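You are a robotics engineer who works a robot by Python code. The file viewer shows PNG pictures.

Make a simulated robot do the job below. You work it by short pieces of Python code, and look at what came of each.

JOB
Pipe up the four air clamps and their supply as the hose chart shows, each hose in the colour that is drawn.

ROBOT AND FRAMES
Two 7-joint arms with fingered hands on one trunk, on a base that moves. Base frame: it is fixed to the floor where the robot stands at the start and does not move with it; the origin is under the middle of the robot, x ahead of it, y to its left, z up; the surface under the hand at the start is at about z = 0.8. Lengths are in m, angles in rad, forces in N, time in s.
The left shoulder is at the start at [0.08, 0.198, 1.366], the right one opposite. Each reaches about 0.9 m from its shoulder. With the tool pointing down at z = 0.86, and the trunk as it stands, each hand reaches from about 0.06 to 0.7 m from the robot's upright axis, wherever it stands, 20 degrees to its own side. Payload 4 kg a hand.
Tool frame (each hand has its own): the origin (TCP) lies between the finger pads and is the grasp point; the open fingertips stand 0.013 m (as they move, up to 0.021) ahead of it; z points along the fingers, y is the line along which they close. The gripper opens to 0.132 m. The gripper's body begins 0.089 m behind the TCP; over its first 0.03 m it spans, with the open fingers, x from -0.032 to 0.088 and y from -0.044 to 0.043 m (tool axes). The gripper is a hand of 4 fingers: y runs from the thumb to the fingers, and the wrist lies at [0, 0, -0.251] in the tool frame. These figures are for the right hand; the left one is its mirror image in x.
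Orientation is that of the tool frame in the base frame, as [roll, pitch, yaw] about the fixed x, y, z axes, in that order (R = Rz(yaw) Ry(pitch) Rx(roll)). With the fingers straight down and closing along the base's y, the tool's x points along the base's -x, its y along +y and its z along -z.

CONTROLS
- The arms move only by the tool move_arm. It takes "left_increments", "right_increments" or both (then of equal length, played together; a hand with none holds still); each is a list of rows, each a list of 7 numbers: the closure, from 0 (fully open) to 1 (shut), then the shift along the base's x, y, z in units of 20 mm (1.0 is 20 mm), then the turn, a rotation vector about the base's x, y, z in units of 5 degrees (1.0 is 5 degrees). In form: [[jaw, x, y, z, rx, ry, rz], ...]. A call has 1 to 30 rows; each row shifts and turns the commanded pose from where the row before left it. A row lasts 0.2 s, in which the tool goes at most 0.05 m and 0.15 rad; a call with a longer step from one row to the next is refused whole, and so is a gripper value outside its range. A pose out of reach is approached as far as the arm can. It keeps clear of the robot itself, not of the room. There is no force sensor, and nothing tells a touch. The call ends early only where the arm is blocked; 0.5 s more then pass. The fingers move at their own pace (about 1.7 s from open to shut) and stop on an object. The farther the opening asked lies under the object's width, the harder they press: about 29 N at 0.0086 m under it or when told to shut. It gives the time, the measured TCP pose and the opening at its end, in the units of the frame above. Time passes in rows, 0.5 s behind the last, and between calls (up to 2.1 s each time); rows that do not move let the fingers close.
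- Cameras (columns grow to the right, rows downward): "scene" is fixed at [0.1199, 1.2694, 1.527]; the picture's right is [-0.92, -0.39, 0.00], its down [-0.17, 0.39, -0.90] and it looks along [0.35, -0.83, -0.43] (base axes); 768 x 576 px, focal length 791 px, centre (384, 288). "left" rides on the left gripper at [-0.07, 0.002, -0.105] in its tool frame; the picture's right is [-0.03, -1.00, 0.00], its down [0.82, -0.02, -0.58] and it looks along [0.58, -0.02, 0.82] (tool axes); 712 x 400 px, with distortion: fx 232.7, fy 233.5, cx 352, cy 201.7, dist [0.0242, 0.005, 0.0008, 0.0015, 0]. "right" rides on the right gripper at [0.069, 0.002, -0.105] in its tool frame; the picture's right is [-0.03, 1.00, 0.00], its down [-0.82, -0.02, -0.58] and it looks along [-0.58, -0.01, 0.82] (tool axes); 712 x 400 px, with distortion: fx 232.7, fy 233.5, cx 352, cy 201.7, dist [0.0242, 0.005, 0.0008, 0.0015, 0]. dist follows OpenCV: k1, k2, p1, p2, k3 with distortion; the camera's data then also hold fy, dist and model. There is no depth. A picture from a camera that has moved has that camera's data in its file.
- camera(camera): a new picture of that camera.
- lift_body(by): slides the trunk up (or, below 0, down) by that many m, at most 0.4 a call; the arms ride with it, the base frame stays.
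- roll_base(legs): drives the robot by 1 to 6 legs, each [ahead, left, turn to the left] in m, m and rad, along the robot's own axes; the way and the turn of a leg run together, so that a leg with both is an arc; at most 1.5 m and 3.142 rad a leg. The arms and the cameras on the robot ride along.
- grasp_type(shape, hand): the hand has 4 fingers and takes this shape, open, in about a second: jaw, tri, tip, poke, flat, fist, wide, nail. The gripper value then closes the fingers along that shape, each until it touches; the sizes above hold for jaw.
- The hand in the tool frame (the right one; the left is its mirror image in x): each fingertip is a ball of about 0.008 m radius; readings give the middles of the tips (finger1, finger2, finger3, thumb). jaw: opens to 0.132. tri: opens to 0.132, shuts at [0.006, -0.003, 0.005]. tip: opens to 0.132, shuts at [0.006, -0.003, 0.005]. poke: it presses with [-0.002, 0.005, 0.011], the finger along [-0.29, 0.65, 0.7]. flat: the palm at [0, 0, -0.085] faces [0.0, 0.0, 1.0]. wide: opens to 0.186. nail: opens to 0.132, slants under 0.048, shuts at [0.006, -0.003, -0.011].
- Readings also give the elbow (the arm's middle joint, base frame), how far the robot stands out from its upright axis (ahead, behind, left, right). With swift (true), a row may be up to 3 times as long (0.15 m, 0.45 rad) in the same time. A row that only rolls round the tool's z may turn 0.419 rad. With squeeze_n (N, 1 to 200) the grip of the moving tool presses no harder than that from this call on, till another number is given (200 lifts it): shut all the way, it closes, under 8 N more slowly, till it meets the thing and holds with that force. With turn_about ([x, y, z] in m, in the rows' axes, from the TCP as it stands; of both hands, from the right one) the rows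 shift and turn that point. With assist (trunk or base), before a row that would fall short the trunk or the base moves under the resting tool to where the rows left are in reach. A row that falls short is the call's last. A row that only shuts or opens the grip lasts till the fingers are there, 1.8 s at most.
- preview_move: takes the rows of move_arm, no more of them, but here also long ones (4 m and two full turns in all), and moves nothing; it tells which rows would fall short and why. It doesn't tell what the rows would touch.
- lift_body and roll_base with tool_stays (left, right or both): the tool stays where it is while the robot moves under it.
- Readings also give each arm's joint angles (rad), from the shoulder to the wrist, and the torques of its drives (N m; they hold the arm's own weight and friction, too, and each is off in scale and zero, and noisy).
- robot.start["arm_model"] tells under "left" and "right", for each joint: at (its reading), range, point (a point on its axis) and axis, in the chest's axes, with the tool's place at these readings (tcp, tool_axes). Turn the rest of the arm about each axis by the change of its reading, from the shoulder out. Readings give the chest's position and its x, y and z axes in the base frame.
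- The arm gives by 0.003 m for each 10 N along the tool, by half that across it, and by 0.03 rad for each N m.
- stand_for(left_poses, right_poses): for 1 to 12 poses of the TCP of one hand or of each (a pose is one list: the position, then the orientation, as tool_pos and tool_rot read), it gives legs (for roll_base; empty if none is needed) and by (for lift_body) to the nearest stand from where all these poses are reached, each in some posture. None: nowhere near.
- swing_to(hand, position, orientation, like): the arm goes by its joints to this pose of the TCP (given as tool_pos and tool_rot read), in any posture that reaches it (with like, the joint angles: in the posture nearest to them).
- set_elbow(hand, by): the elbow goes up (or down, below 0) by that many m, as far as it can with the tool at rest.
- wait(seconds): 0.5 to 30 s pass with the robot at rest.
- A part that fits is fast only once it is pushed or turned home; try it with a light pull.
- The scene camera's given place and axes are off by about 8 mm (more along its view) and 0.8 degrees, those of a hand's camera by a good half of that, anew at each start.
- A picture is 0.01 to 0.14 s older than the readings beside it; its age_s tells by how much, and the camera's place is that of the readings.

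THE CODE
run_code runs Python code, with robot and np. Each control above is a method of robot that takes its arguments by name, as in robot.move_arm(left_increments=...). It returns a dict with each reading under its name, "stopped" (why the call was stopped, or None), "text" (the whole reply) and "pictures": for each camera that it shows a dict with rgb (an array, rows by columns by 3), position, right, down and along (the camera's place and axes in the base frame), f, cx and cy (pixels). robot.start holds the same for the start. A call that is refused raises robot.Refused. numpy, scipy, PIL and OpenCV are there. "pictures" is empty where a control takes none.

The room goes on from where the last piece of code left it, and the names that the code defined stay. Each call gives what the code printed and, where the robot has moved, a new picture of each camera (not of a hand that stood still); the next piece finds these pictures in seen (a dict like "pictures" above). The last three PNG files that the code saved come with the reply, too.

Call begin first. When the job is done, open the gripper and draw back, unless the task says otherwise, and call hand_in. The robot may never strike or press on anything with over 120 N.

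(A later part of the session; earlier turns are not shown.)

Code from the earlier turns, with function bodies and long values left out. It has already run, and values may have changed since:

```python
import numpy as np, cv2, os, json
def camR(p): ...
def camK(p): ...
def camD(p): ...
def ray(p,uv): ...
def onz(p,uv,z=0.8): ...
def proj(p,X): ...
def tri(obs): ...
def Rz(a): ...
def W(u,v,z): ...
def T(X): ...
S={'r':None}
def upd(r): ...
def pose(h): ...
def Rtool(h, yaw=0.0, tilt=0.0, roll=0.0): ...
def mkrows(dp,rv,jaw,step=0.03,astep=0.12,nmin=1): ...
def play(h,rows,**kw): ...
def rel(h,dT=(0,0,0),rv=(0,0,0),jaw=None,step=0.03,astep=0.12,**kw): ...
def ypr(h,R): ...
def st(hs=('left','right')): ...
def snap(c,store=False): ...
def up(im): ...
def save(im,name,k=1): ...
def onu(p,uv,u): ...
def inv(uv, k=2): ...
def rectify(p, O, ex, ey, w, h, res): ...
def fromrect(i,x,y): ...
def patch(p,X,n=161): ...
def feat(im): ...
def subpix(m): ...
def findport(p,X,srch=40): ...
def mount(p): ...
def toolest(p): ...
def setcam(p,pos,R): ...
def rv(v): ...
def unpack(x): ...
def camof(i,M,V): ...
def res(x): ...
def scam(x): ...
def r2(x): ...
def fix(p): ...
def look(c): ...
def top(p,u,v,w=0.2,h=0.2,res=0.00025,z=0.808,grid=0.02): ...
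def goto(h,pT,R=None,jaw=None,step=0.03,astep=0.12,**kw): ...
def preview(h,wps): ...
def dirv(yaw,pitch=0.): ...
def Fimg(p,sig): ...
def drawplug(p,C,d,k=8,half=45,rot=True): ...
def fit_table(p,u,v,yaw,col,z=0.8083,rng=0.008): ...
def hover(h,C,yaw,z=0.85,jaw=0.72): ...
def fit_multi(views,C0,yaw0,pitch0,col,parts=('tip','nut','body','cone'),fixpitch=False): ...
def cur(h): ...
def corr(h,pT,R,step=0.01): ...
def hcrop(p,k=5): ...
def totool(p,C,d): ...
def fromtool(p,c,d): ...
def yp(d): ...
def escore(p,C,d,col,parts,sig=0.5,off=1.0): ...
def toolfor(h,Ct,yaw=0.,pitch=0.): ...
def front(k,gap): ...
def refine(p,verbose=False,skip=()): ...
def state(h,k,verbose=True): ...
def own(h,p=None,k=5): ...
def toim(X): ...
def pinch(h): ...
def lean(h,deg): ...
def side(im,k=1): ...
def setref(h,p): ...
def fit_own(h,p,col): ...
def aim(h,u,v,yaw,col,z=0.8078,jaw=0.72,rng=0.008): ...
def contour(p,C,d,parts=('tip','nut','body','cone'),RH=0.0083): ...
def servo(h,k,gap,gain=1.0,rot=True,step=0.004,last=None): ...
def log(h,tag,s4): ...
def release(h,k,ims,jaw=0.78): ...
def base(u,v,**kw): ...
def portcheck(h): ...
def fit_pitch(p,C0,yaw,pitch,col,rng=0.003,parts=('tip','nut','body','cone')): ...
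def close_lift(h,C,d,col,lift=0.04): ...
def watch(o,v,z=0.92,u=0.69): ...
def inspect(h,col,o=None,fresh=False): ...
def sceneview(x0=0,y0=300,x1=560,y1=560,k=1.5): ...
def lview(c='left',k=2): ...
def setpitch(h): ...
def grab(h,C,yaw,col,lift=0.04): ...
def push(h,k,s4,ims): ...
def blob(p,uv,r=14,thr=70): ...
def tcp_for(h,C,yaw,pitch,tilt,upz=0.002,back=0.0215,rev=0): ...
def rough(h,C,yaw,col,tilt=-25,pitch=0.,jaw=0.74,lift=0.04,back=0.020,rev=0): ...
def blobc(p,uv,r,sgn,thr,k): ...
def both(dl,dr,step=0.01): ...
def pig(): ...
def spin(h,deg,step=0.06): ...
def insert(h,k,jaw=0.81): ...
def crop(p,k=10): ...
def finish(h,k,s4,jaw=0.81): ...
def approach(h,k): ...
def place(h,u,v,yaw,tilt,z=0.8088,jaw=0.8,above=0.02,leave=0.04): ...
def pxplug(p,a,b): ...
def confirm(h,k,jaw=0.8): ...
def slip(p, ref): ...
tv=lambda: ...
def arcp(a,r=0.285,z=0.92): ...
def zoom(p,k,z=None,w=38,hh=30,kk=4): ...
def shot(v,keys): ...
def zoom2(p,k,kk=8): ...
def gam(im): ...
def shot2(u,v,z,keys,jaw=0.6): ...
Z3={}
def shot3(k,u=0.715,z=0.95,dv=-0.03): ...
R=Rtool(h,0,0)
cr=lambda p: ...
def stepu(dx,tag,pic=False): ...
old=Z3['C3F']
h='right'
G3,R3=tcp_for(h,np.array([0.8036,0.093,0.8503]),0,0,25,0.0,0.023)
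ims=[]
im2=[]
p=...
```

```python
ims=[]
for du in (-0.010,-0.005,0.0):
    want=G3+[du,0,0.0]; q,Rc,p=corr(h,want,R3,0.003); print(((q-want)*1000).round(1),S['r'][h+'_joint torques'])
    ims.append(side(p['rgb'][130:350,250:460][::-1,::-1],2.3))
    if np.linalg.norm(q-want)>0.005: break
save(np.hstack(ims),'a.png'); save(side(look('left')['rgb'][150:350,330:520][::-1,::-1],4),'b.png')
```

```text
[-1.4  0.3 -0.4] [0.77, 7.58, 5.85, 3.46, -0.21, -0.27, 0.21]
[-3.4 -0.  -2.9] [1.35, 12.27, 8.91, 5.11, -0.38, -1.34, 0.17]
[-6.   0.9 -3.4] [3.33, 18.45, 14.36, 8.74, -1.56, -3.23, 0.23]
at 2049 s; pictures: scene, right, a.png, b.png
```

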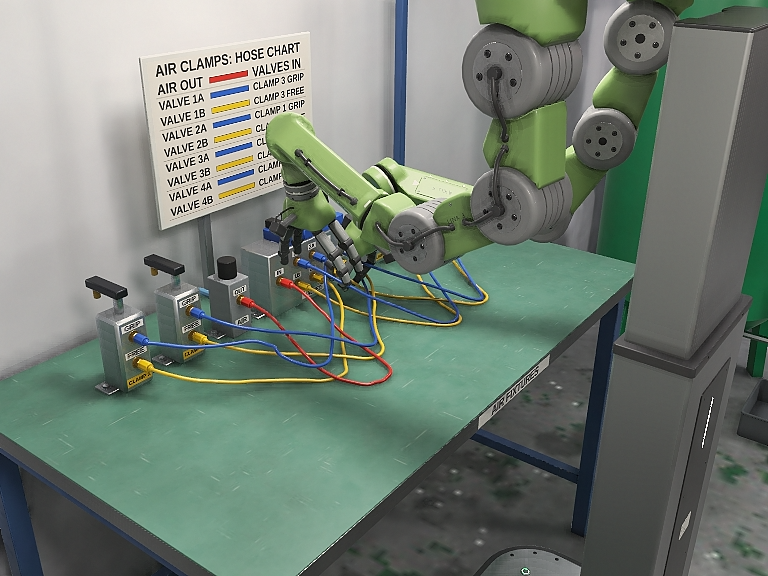

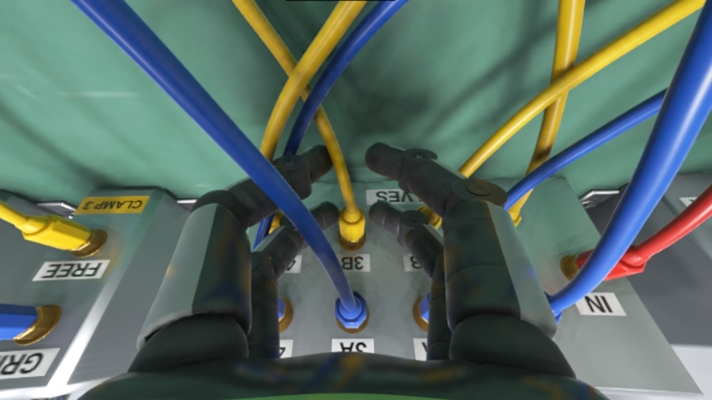

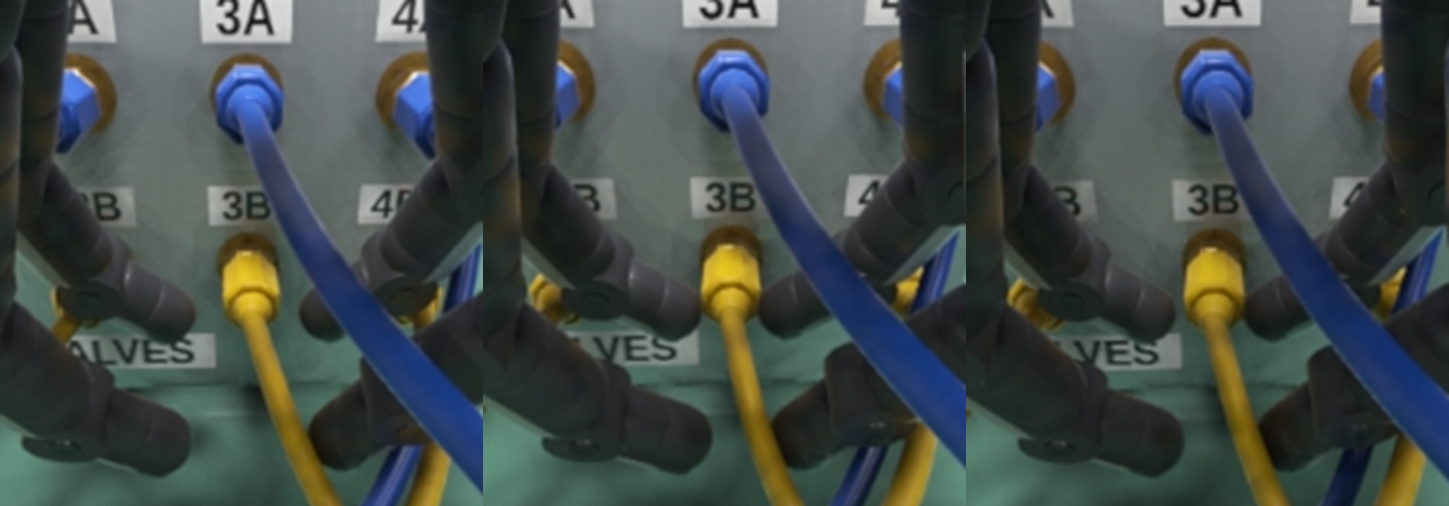

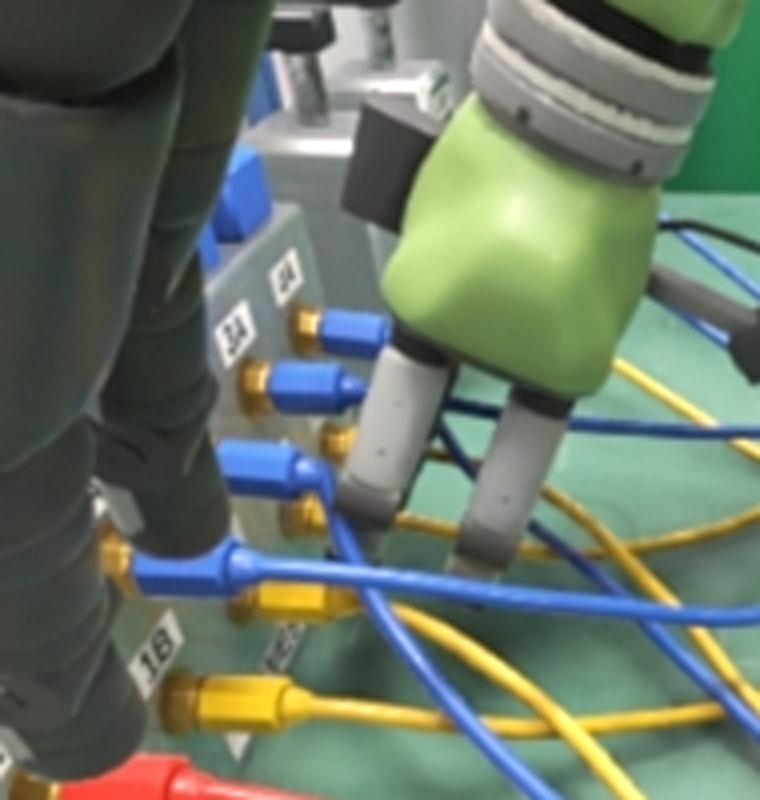

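```python
rel(h,(-0.016,0,0),step=0.004); print(T(pose(h)[0]),S['r'][h+'_joint torques'])
G4,R4=tcp_for(h,np.array([0.8036,0.093,0.8503]),0,0,35,0.0,0.0335); print(G4)
q,Rc,p=corr(h,G4+[-0.004,0,0],R4,0.003); print(((q-G4)*1000).round(1),S['r'][h+'_joint torques'])
q,Rc,p=corr(h,G4,R4,0.003); print(((q-G4)*1000).round(1),S['r'][h+'_joint torques'])
save(side(p['rgb'][130:350,250:460][::-1,::-1],4),'a.png'); save(side(look('left')['rgb'][150:350,330:520][::-1,::-1],4),'b.png')
```

```text
[0.75   0.093  0.8453] [0.88, 10.18, 8.51, 5.01, -0.47, -0.4, 0.15]
[0.7525 0.093  0.8441]
[-3.5 -0.4  1.5] [-0.32, 5.27, 5.74, 4.46, 0.14, 0.41, 0.09]
[-1.9  0.4  0.2] [0.13, 6.74, 6.55, 5.09, -0.01, 0.05, 0.2]
at 2052 s; pictures: scene, right, a.png, b.png
```

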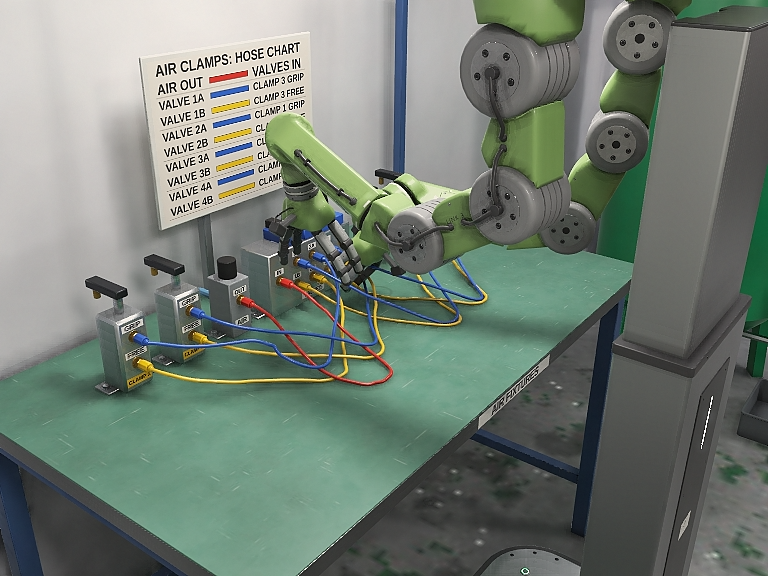

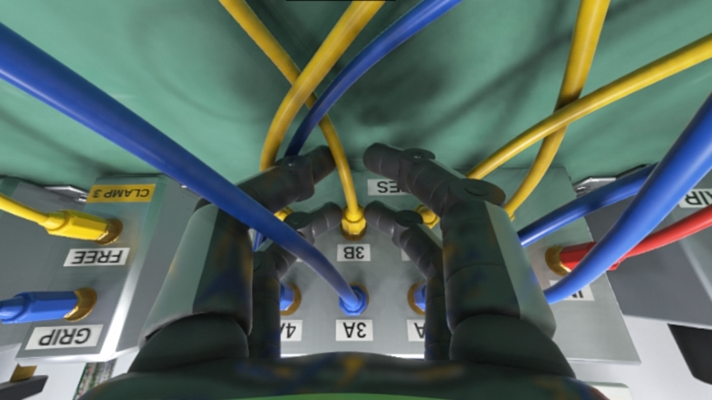

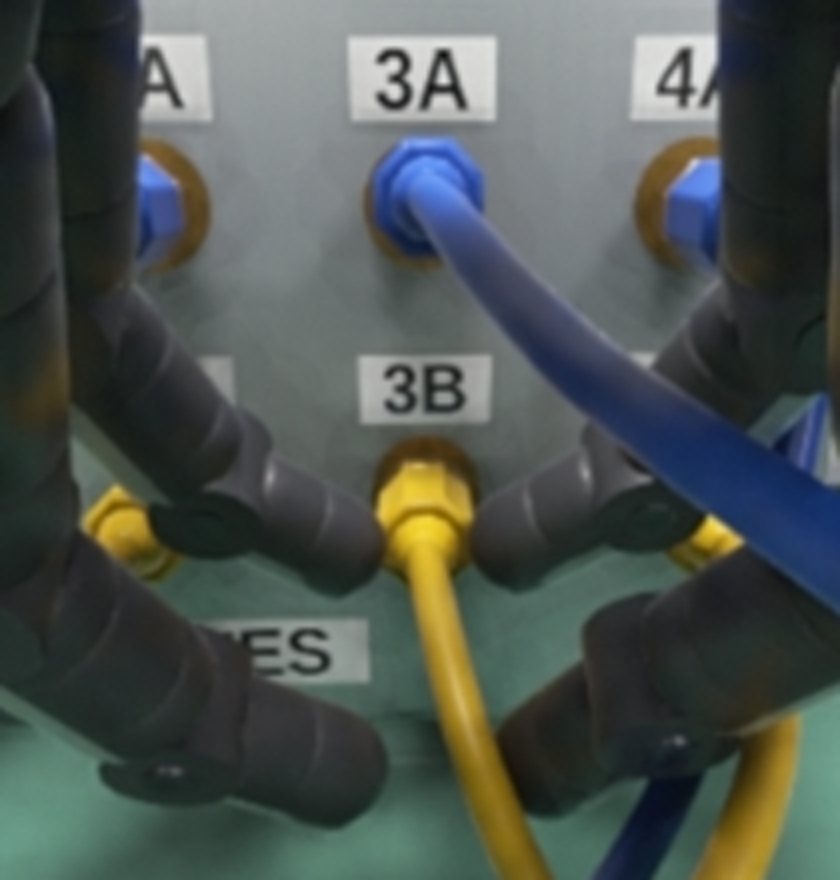

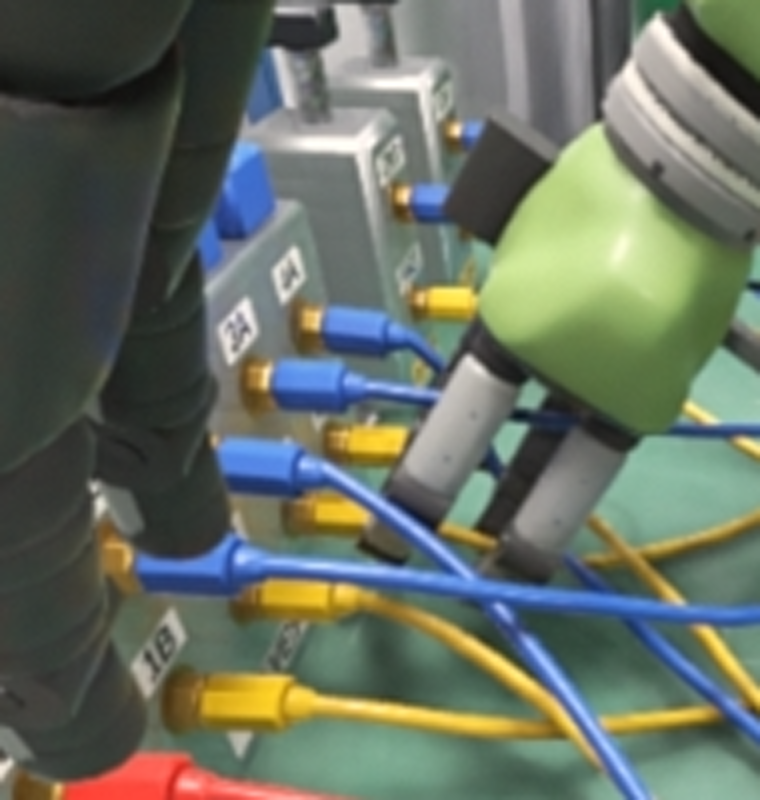

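```python
import inspect
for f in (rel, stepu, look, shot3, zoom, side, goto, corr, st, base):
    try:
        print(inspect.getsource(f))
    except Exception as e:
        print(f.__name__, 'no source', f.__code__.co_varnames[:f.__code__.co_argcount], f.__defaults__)
st()
print(T(pose('right')[0]), S['r']['right_joint torques'])
pl = look('left'); pr = look('right')
from PIL import Image
a = Image.fromarray(pl['rgb'][150:350,330:520]).resize((950,1000), Image.LANCZOS); a.save('a.png')
b = Image.fromarray(pr['rgb']).resize((1424,800), Image.LANCZOS); b.save('b.png')
```

```text
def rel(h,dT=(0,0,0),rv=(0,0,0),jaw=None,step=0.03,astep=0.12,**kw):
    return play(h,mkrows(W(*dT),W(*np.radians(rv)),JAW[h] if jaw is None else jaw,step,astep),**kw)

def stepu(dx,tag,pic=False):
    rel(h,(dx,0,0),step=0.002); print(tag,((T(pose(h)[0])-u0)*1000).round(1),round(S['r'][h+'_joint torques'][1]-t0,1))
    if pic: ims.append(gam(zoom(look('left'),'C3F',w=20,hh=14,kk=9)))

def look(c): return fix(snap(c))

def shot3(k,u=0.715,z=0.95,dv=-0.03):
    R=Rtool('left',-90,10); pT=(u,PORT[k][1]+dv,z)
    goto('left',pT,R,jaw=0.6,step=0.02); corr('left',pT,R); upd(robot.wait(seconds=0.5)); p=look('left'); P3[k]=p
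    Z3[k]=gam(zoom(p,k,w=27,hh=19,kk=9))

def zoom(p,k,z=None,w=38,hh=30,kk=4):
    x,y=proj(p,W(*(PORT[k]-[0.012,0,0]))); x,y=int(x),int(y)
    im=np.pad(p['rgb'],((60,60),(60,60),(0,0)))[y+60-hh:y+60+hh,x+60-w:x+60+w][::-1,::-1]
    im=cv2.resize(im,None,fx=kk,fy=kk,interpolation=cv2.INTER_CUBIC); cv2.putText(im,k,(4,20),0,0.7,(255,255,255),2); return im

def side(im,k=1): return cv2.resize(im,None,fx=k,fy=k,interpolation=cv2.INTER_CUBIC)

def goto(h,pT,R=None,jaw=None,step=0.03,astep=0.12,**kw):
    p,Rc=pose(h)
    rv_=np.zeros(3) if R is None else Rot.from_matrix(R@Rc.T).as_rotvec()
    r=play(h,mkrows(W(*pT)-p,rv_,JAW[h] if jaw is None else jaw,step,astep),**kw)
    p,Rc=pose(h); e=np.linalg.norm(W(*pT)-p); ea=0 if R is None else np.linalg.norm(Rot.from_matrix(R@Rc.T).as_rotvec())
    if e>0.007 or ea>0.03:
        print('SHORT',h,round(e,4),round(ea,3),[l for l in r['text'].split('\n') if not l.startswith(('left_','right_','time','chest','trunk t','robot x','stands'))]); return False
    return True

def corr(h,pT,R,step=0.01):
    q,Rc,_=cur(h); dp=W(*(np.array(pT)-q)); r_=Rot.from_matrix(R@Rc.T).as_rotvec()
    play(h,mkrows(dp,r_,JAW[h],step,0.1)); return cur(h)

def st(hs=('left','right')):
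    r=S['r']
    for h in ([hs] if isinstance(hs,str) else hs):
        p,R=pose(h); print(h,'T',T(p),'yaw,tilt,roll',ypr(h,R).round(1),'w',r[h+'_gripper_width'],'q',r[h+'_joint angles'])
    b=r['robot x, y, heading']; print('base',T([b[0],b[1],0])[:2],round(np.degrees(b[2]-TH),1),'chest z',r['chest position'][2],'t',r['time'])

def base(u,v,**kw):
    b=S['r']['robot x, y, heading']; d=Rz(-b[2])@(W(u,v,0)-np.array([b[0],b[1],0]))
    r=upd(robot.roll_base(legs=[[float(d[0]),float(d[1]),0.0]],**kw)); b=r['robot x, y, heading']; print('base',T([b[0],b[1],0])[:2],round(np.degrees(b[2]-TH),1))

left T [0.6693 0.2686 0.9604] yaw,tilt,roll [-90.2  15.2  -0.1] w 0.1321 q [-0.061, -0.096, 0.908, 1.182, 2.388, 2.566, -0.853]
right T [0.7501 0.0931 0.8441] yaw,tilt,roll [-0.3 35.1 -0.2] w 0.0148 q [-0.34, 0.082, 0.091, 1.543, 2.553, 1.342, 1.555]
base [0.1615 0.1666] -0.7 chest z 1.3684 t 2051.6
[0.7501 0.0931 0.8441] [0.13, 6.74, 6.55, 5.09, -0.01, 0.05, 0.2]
at 2052 s; pictures: a.png, b.png
```

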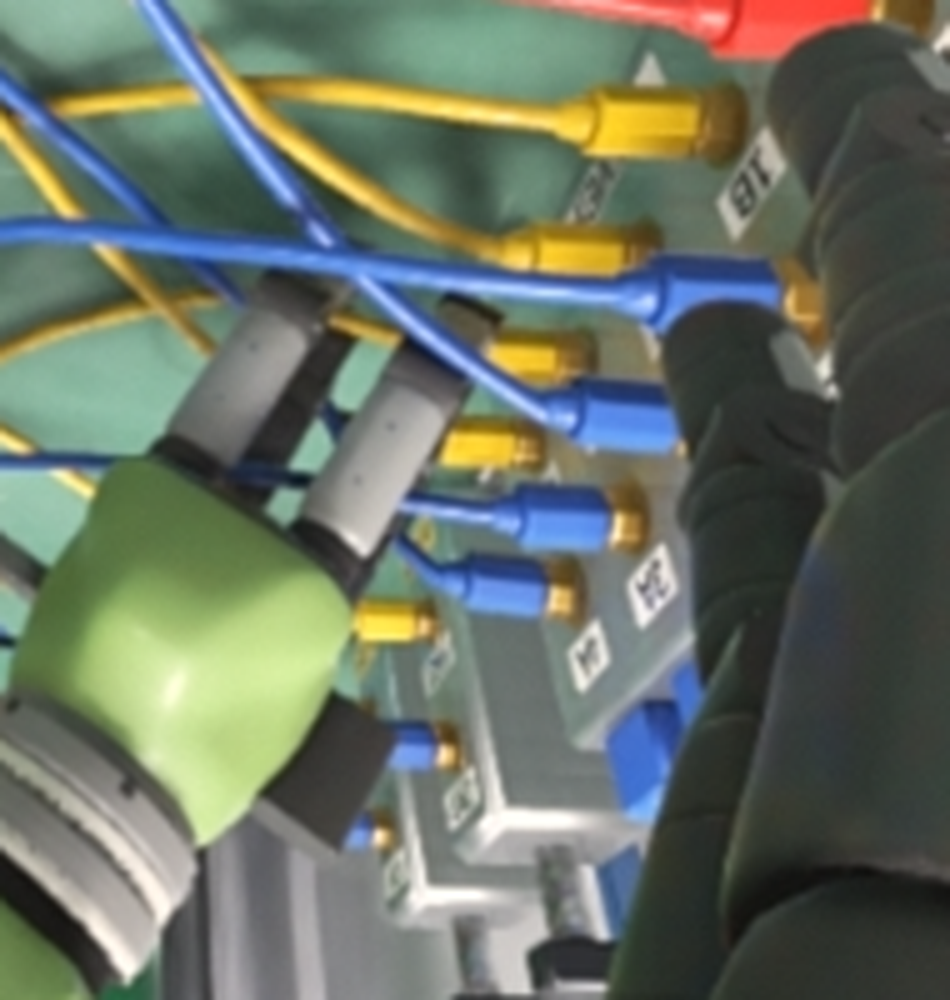

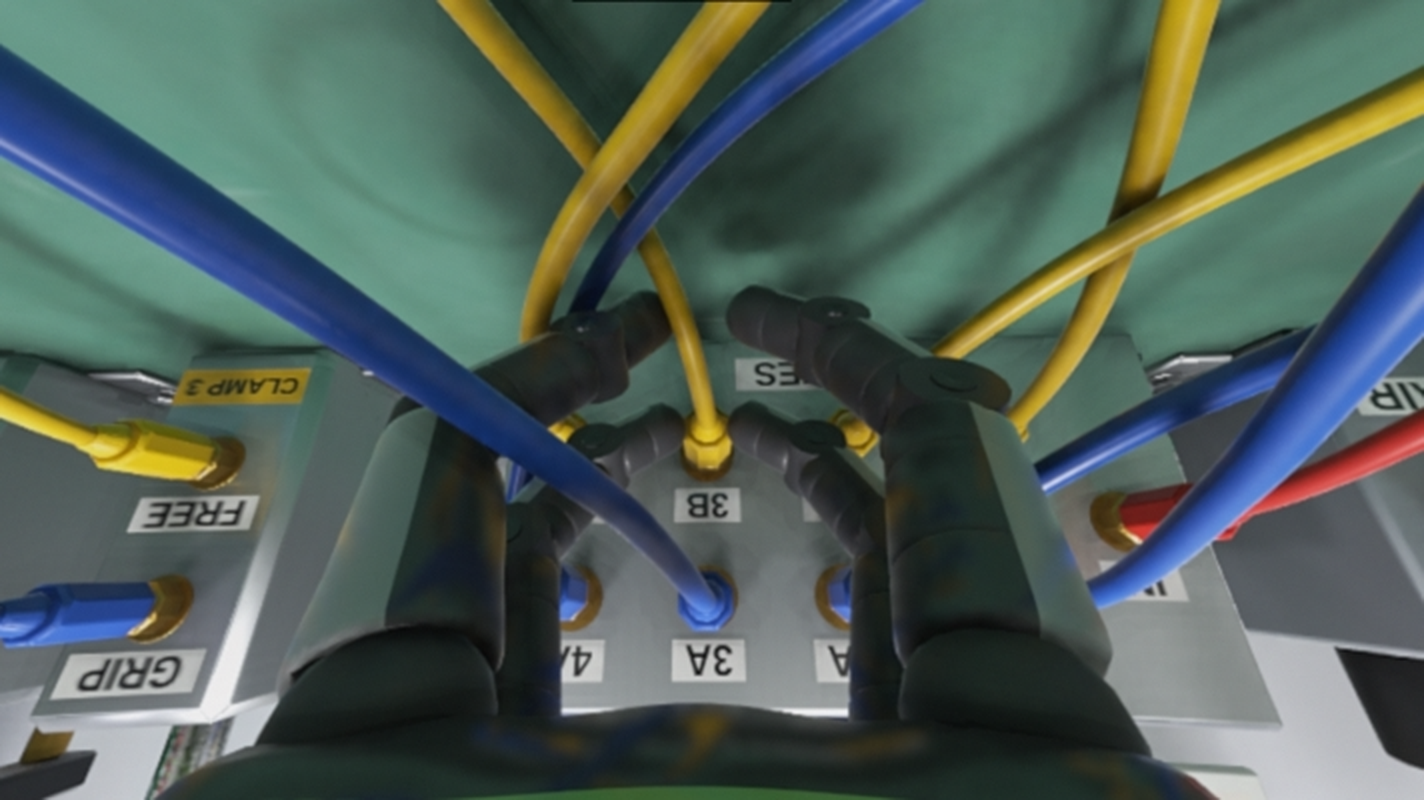

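```python
h='right'
def watch3b(tag=''):
    pl=look('left')
    im=pl['rgb'][205:245,410:465]
    im=cv2.resize(im,None,fx=9,fy=9,interpolation=cv2.INTER_CUBIC); im=gam(im).copy(); cv2.putText(im,tag,(4,24),0,0.8,(255,255,255),2); return im
ims=[watch3b('open')]
rel(h,(0,0,0),jaw=0.86); print(T(pose(h)[0]),S['r']['right_gripper_width'],S['r']['right_joint torques'])
rel(h,(0,0,0),jaw=1.0); upd(robot.wait(seconds=0.5)); print(T(pose(h)[0]),S['r']['right_gripper_width'],S['r']['right_joint torques'])
ims.append(watch3b('shut'))
save(np.hstack(ims),'a.png')
pr=look('right'); save(side(pr['rgb'][120:330,230:480],5),'b.png')
```

```text
[0.7511 0.0917 0.8437] 0.0176 [-0.16, 7.15, 6.92, 5.15, -0.23, -0.17, 0.09]
[0.7504 0.0921 0.8422] 0.0001 [-0.44, 8.99, 8.22, 6.09, 0.0, -0.66, 0.11]
at 2054 s; pictures: scene, right, a.png, b.png
```

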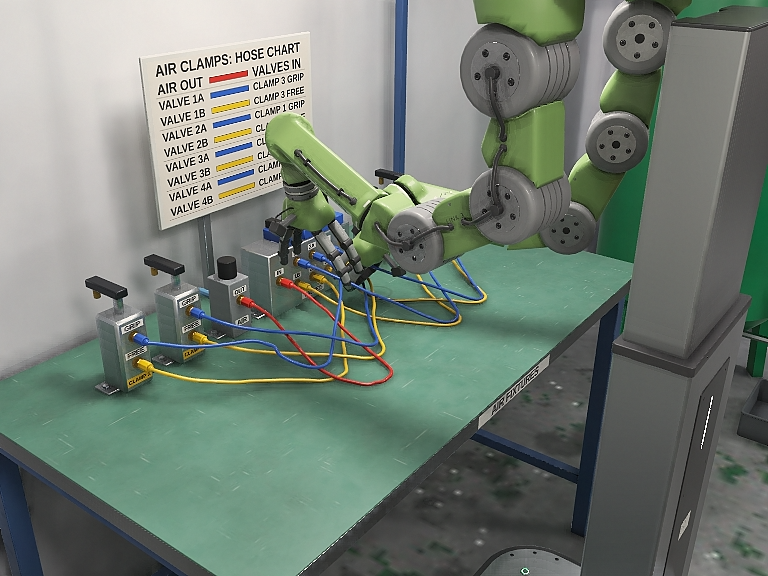

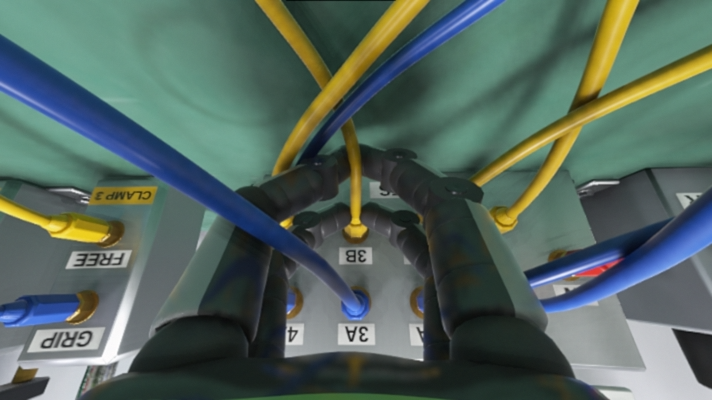

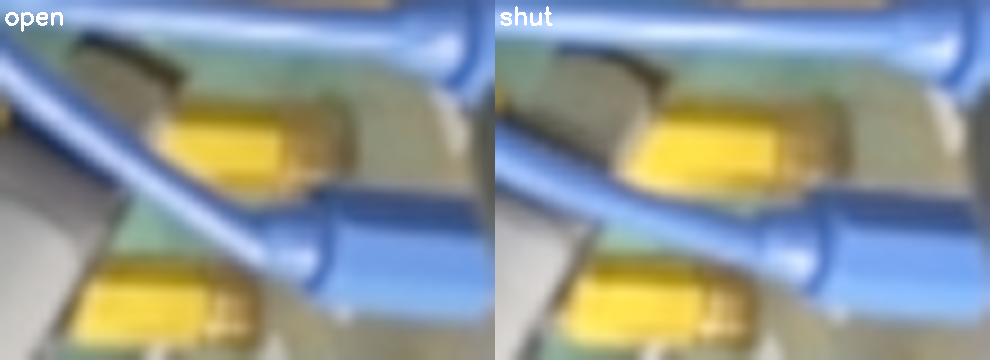

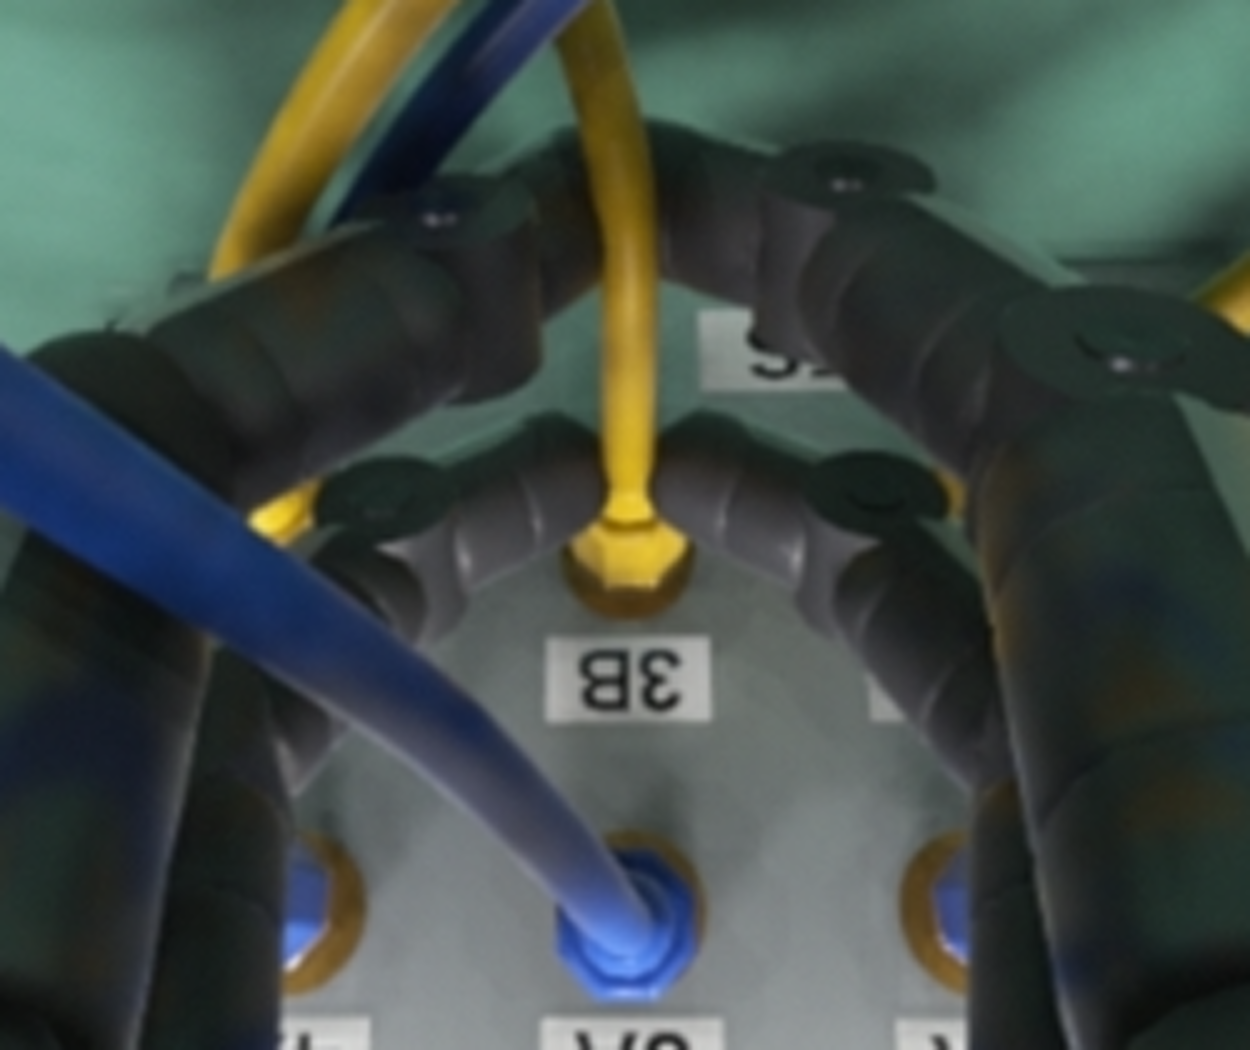

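```python
u0=T(pose(h)[0]); t0=S['r'][h+'_joint torques'][1]
ims=[watch3b('0')]
for i in range(3):
    stepu(0.002,f'p{i}'); print(S['r']['right_gripper_width'],S['r'][h+'_joint torques']); ims.append(watch3b(f'p{i}'))
save(np.vstack([np.hstack(ims[:2]),np.hstack(ims[2:4])]),'a.png')
pr=look('right'); save(side(pr['rgb'][120:330,230:480],4),'b.png')
```

```text
p0 [ 0.9 -1.  -1.2] 3.1
0.0001 [-0.78, 12.05, 10.18, 7.16, -0.13, -1.43, 0.08]
p1 [ 1.1 -1.  -1.5] 4.6
0.0001 [-0.61, 13.61, 11.02, 7.51, -0.4, -2.04, 0.08]
p2 [ 1.3 -0.9 -1.7] 5.2
0.0001 [0.29, 14.17, 12.13, 8.22, -0.52, -2.41, 0.03]
at 2056 s; pictures: scene, a.png, b.png
```

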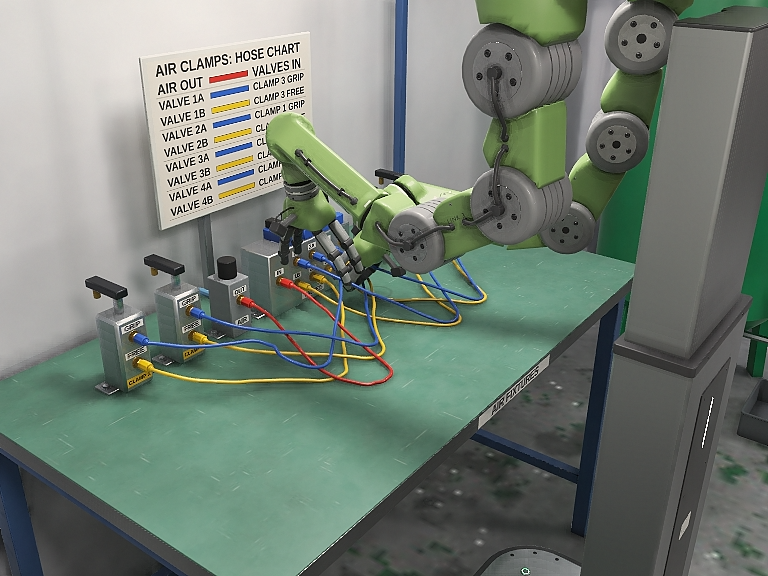

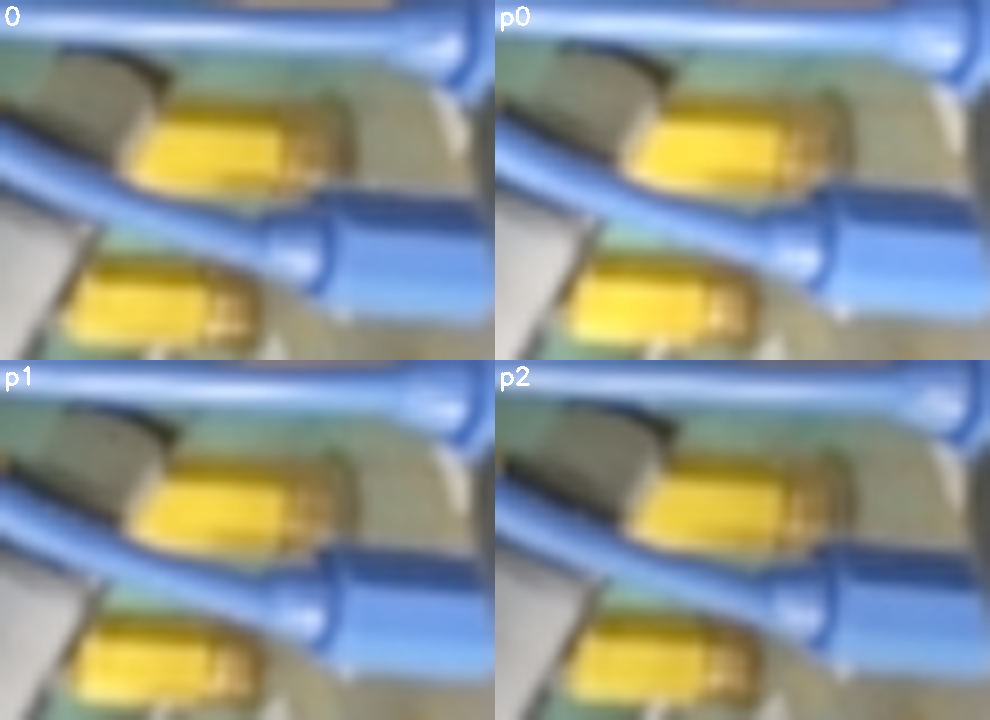

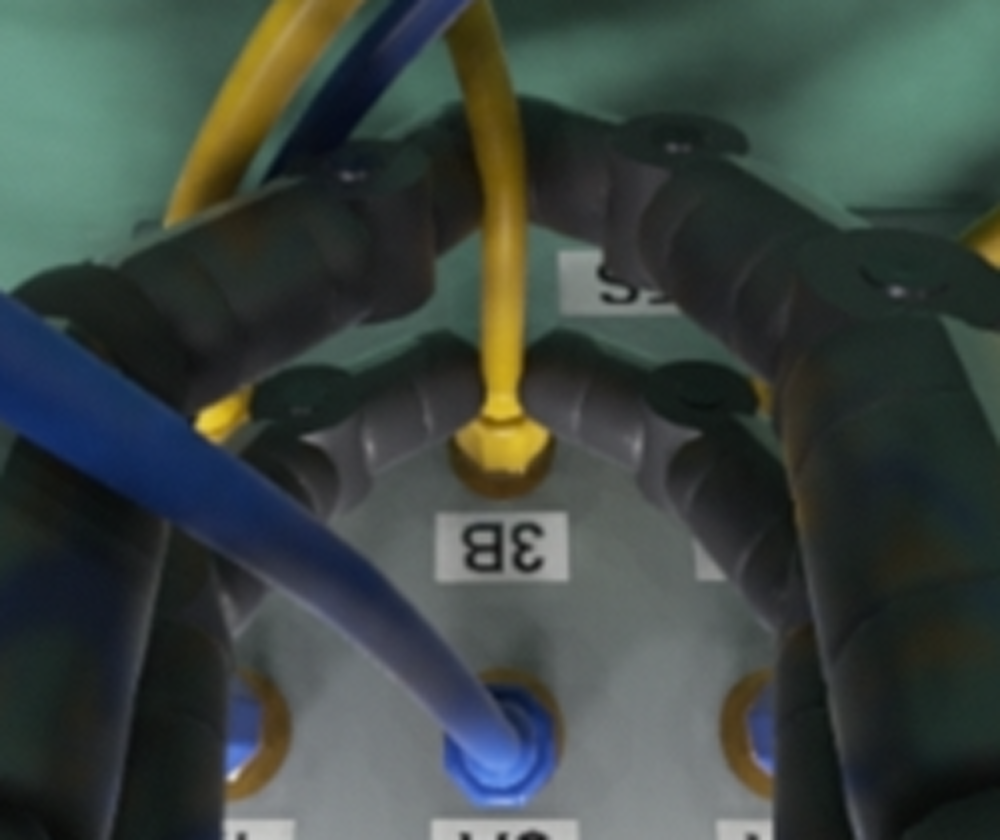

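```python
ims=[watch3b('p2')]
for i in range(3,6):
    rel(h,(0.002,0,0.0007),step=0.003); print(i,((T(pose(h)[0])-u0)*1000).round(1),round(S['r'][h+'_joint torques'][1]-t0,1),S['r']['right_gripper_width'],S['r'][h+'_joint torques']); ims.append(watch3b(f'p{i}'))
save(np.vstack([np.hstack(ims[:2]),np.hstack(ims[2:4])]),'a.png')
pr=look('right'); save(side(pr['rgb'][120:330,230:480],4),'b.png')
```

```text
3 [ 1.4 -0.3 -0.9] 7.0 0.0001 [1.04, 15.97, 12.86, 8.41, -0.72, -2.88, -0.01]
4 [ 2.7 -1.7 -1.2] 8.7 0.0001 [0.83, 17.68, 14.23, 9.43, -0.88, -3.47, -0.04]
5 [ 2.8 -1.5 -1.1] 10.5 0.0001 [0.2, 19.47, 15.99, 10.04, -1.03, -3.89, -0.11]
at 2057 s; pictures: scene, a.png, b.png
```

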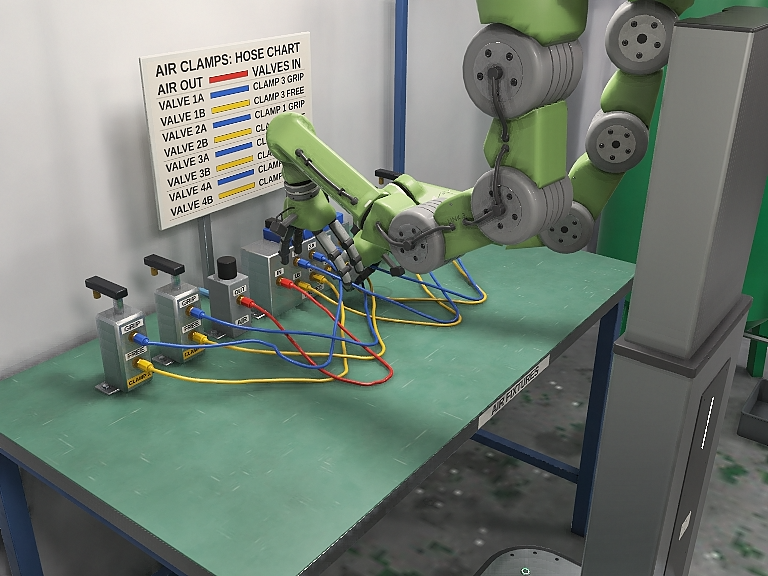

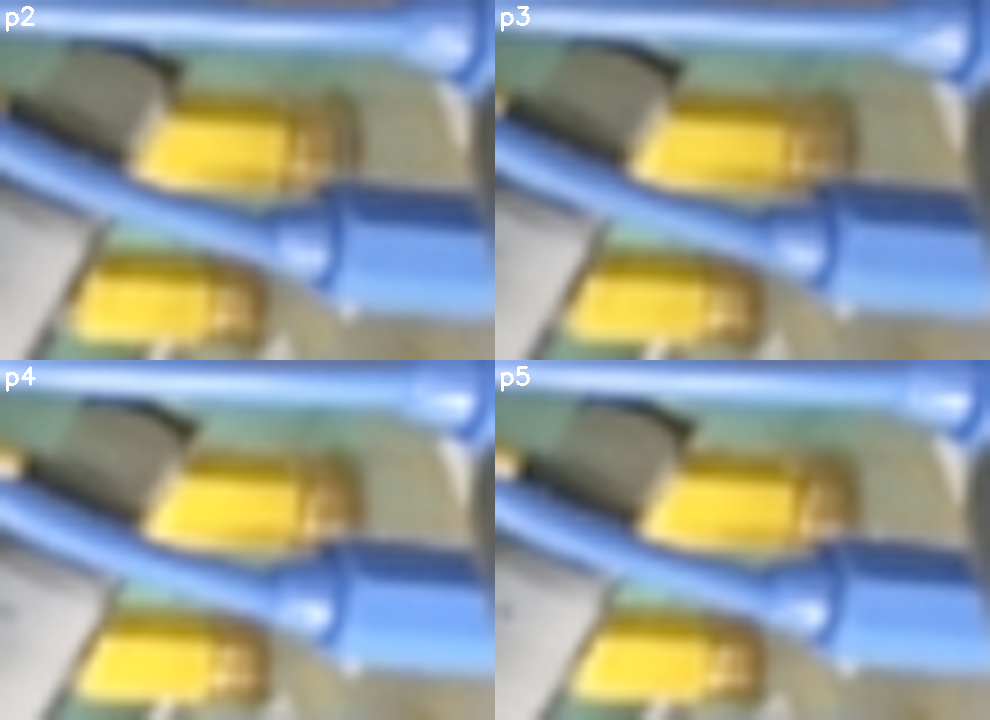

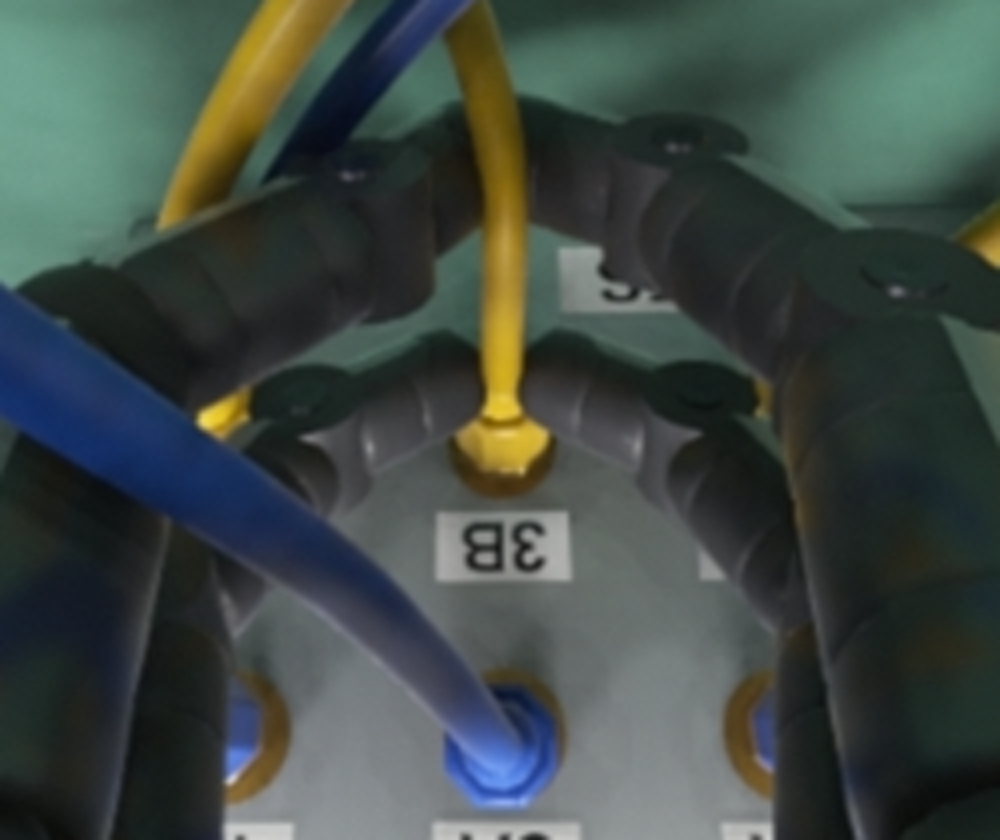

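```python
ims=[watch3b('p5')]
for i in range(6,8):
    rel(h,(0.002,0,0.0005),step=0.003); print(i,((T(pose(h)[0])-u0)*1000).round(1),round(S['r'][h+'_joint torques'][1]-t0,1),S['r']['right_gripper_width'],S['r'][h+'_joint torques']); ims.append(watch3b(f'p{i}'))
for i in range(4):
    rel(h,(-0.0035,0,-0.0007),step=0.004); print('un',i,((T(pose(h)[0])-u0)*1000).round(1),round(S['r'][h+'_joint torques'][1]-t0,1),S['r'][h+'_joint torques'])
ims.append(watch3b('unloaded'))
save(np.vstack([np.hstack(ims[:2]),np.hstack(ims[2:4])]),'a.png')
```

```text
6 [ 3.  -1.5 -1.1] 11.9 0.0001 [1.46, 20.93, 16.3, 10.35, -1.02, -4.48, -0.1]
7 [ 3.1 -1.7 -0.7] 14.4 0.0001 [2.04, 23.43, 18.22, 11.46, -1.4, -5.35, -0.06]
un 0 [ 2.1 -1.8 -0.5] 10.2 [0.04, 19.24, 15.55, 9.97, -0.9, -4.14, -0.07]
un 1 [ 2.1 -1.8 -0.5] 8.3 [0.16, 17.29, 14.78, 9.63, -0.81, -3.41, -0.09]
un 2 [ 1.9 -1.9 -0.3] 6.0 [-0.23, 14.96, 12.9, 8.65, -0.56, -2.55, -0.04]
un 3 [ 3.4 -0.4  0.3] 1.8 [-1.48, 10.81, 10.53, 7.73, -0.19, -1.11, -0.1]
at 2060 s; pictures: scene, left, a.png
```

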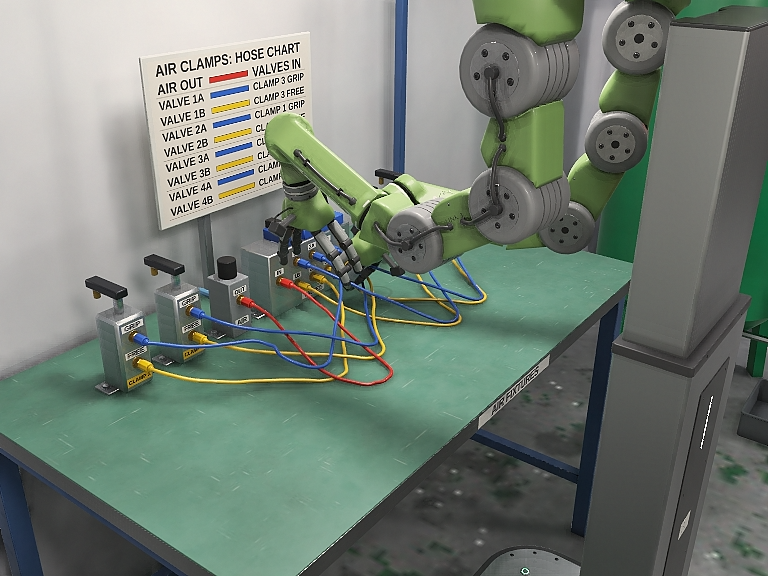

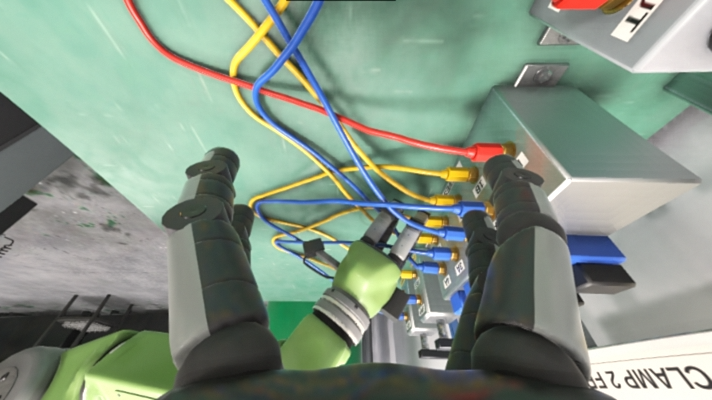

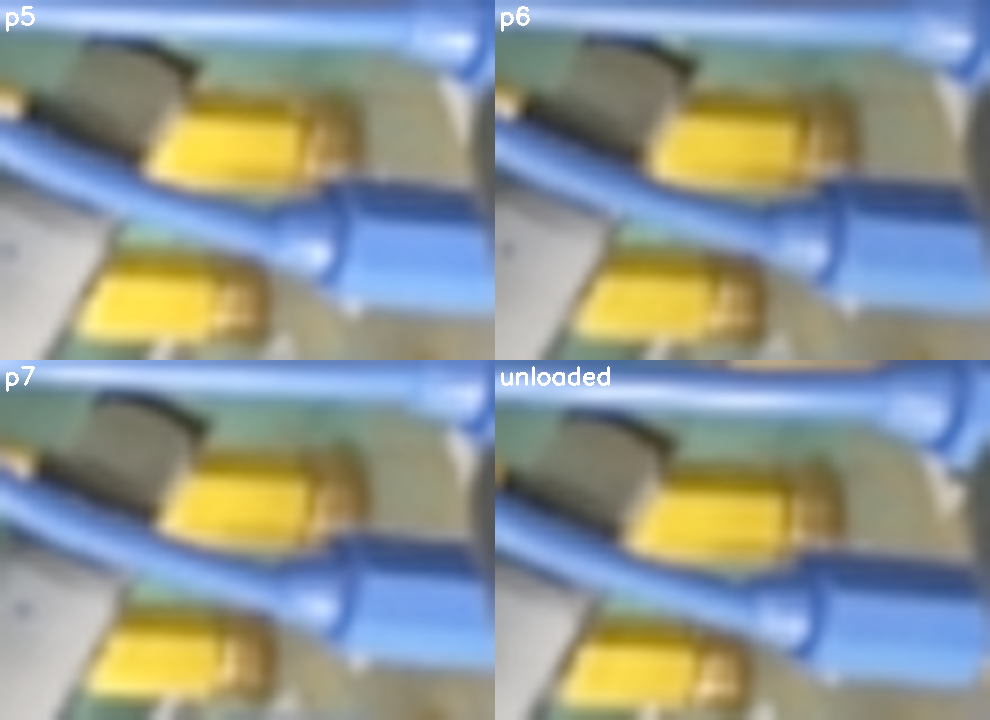

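```python
ims=[]
for i in range(3):
    rel(h,(-0.003,0,0),step=0.004); print('pull',i,((T(pose(h)[0])-u0)*1000).round(1),round(S['r'][h+'_joint torques'][1]-t0,1),S['r'][h+'_joint torques'])
ims.append(watch3b('pulled'))
rel(h,(0.002,0,0),step=0.004)
rel(h,(0,0,0),jaw=0.8); upd(robot.wait(seconds=0.5)); print(T(pose(h)[0]),S['r']['right_gripper_width'],S['r'][h+'_joint torques'])
rel(h,(-0.012,0,0.003),step=0.004); print(T(pose(h)[0]),S['r']['right_gripper_width'],S['r'][h+'_joint torques'])
ims.append(watch3b('open'))
save(np.hstack(ims),'a.png')
pl=look('left'); save(side(pl['rgb'][130:350,230:520],4),'b.png')
```

```text
pull 0 [ 3.2 -0.4  0.5] -0.9 [-2.08, 8.07, 8.87, 7.09, 0.14, -0.16, -0.1]
pull 1 [1.6 0.5 0.6] -2.9 [-2.24, 6.13, 7.61, 6.57, 0.27, 0.53, -0.1]
pull 2 [ 0.5 -0.8  0.5] -4.7 [-2.78, 4.32, 6.2, 5.7, 0.56, 1.23, -0.04]
[0.7457 0.0919 0.8428] 0.0144 [-0.14, 9.68, 8.66, 6.57, -0.35, -0.79, 0.01]
[0.7355 0.0932 0.8452] 0.0178 [-0.22, 6.05, 7.11, 5.8, -0.03, 0.2, 0.09]
at 2066 s; pictures: scene, right, a.png, b.png
```

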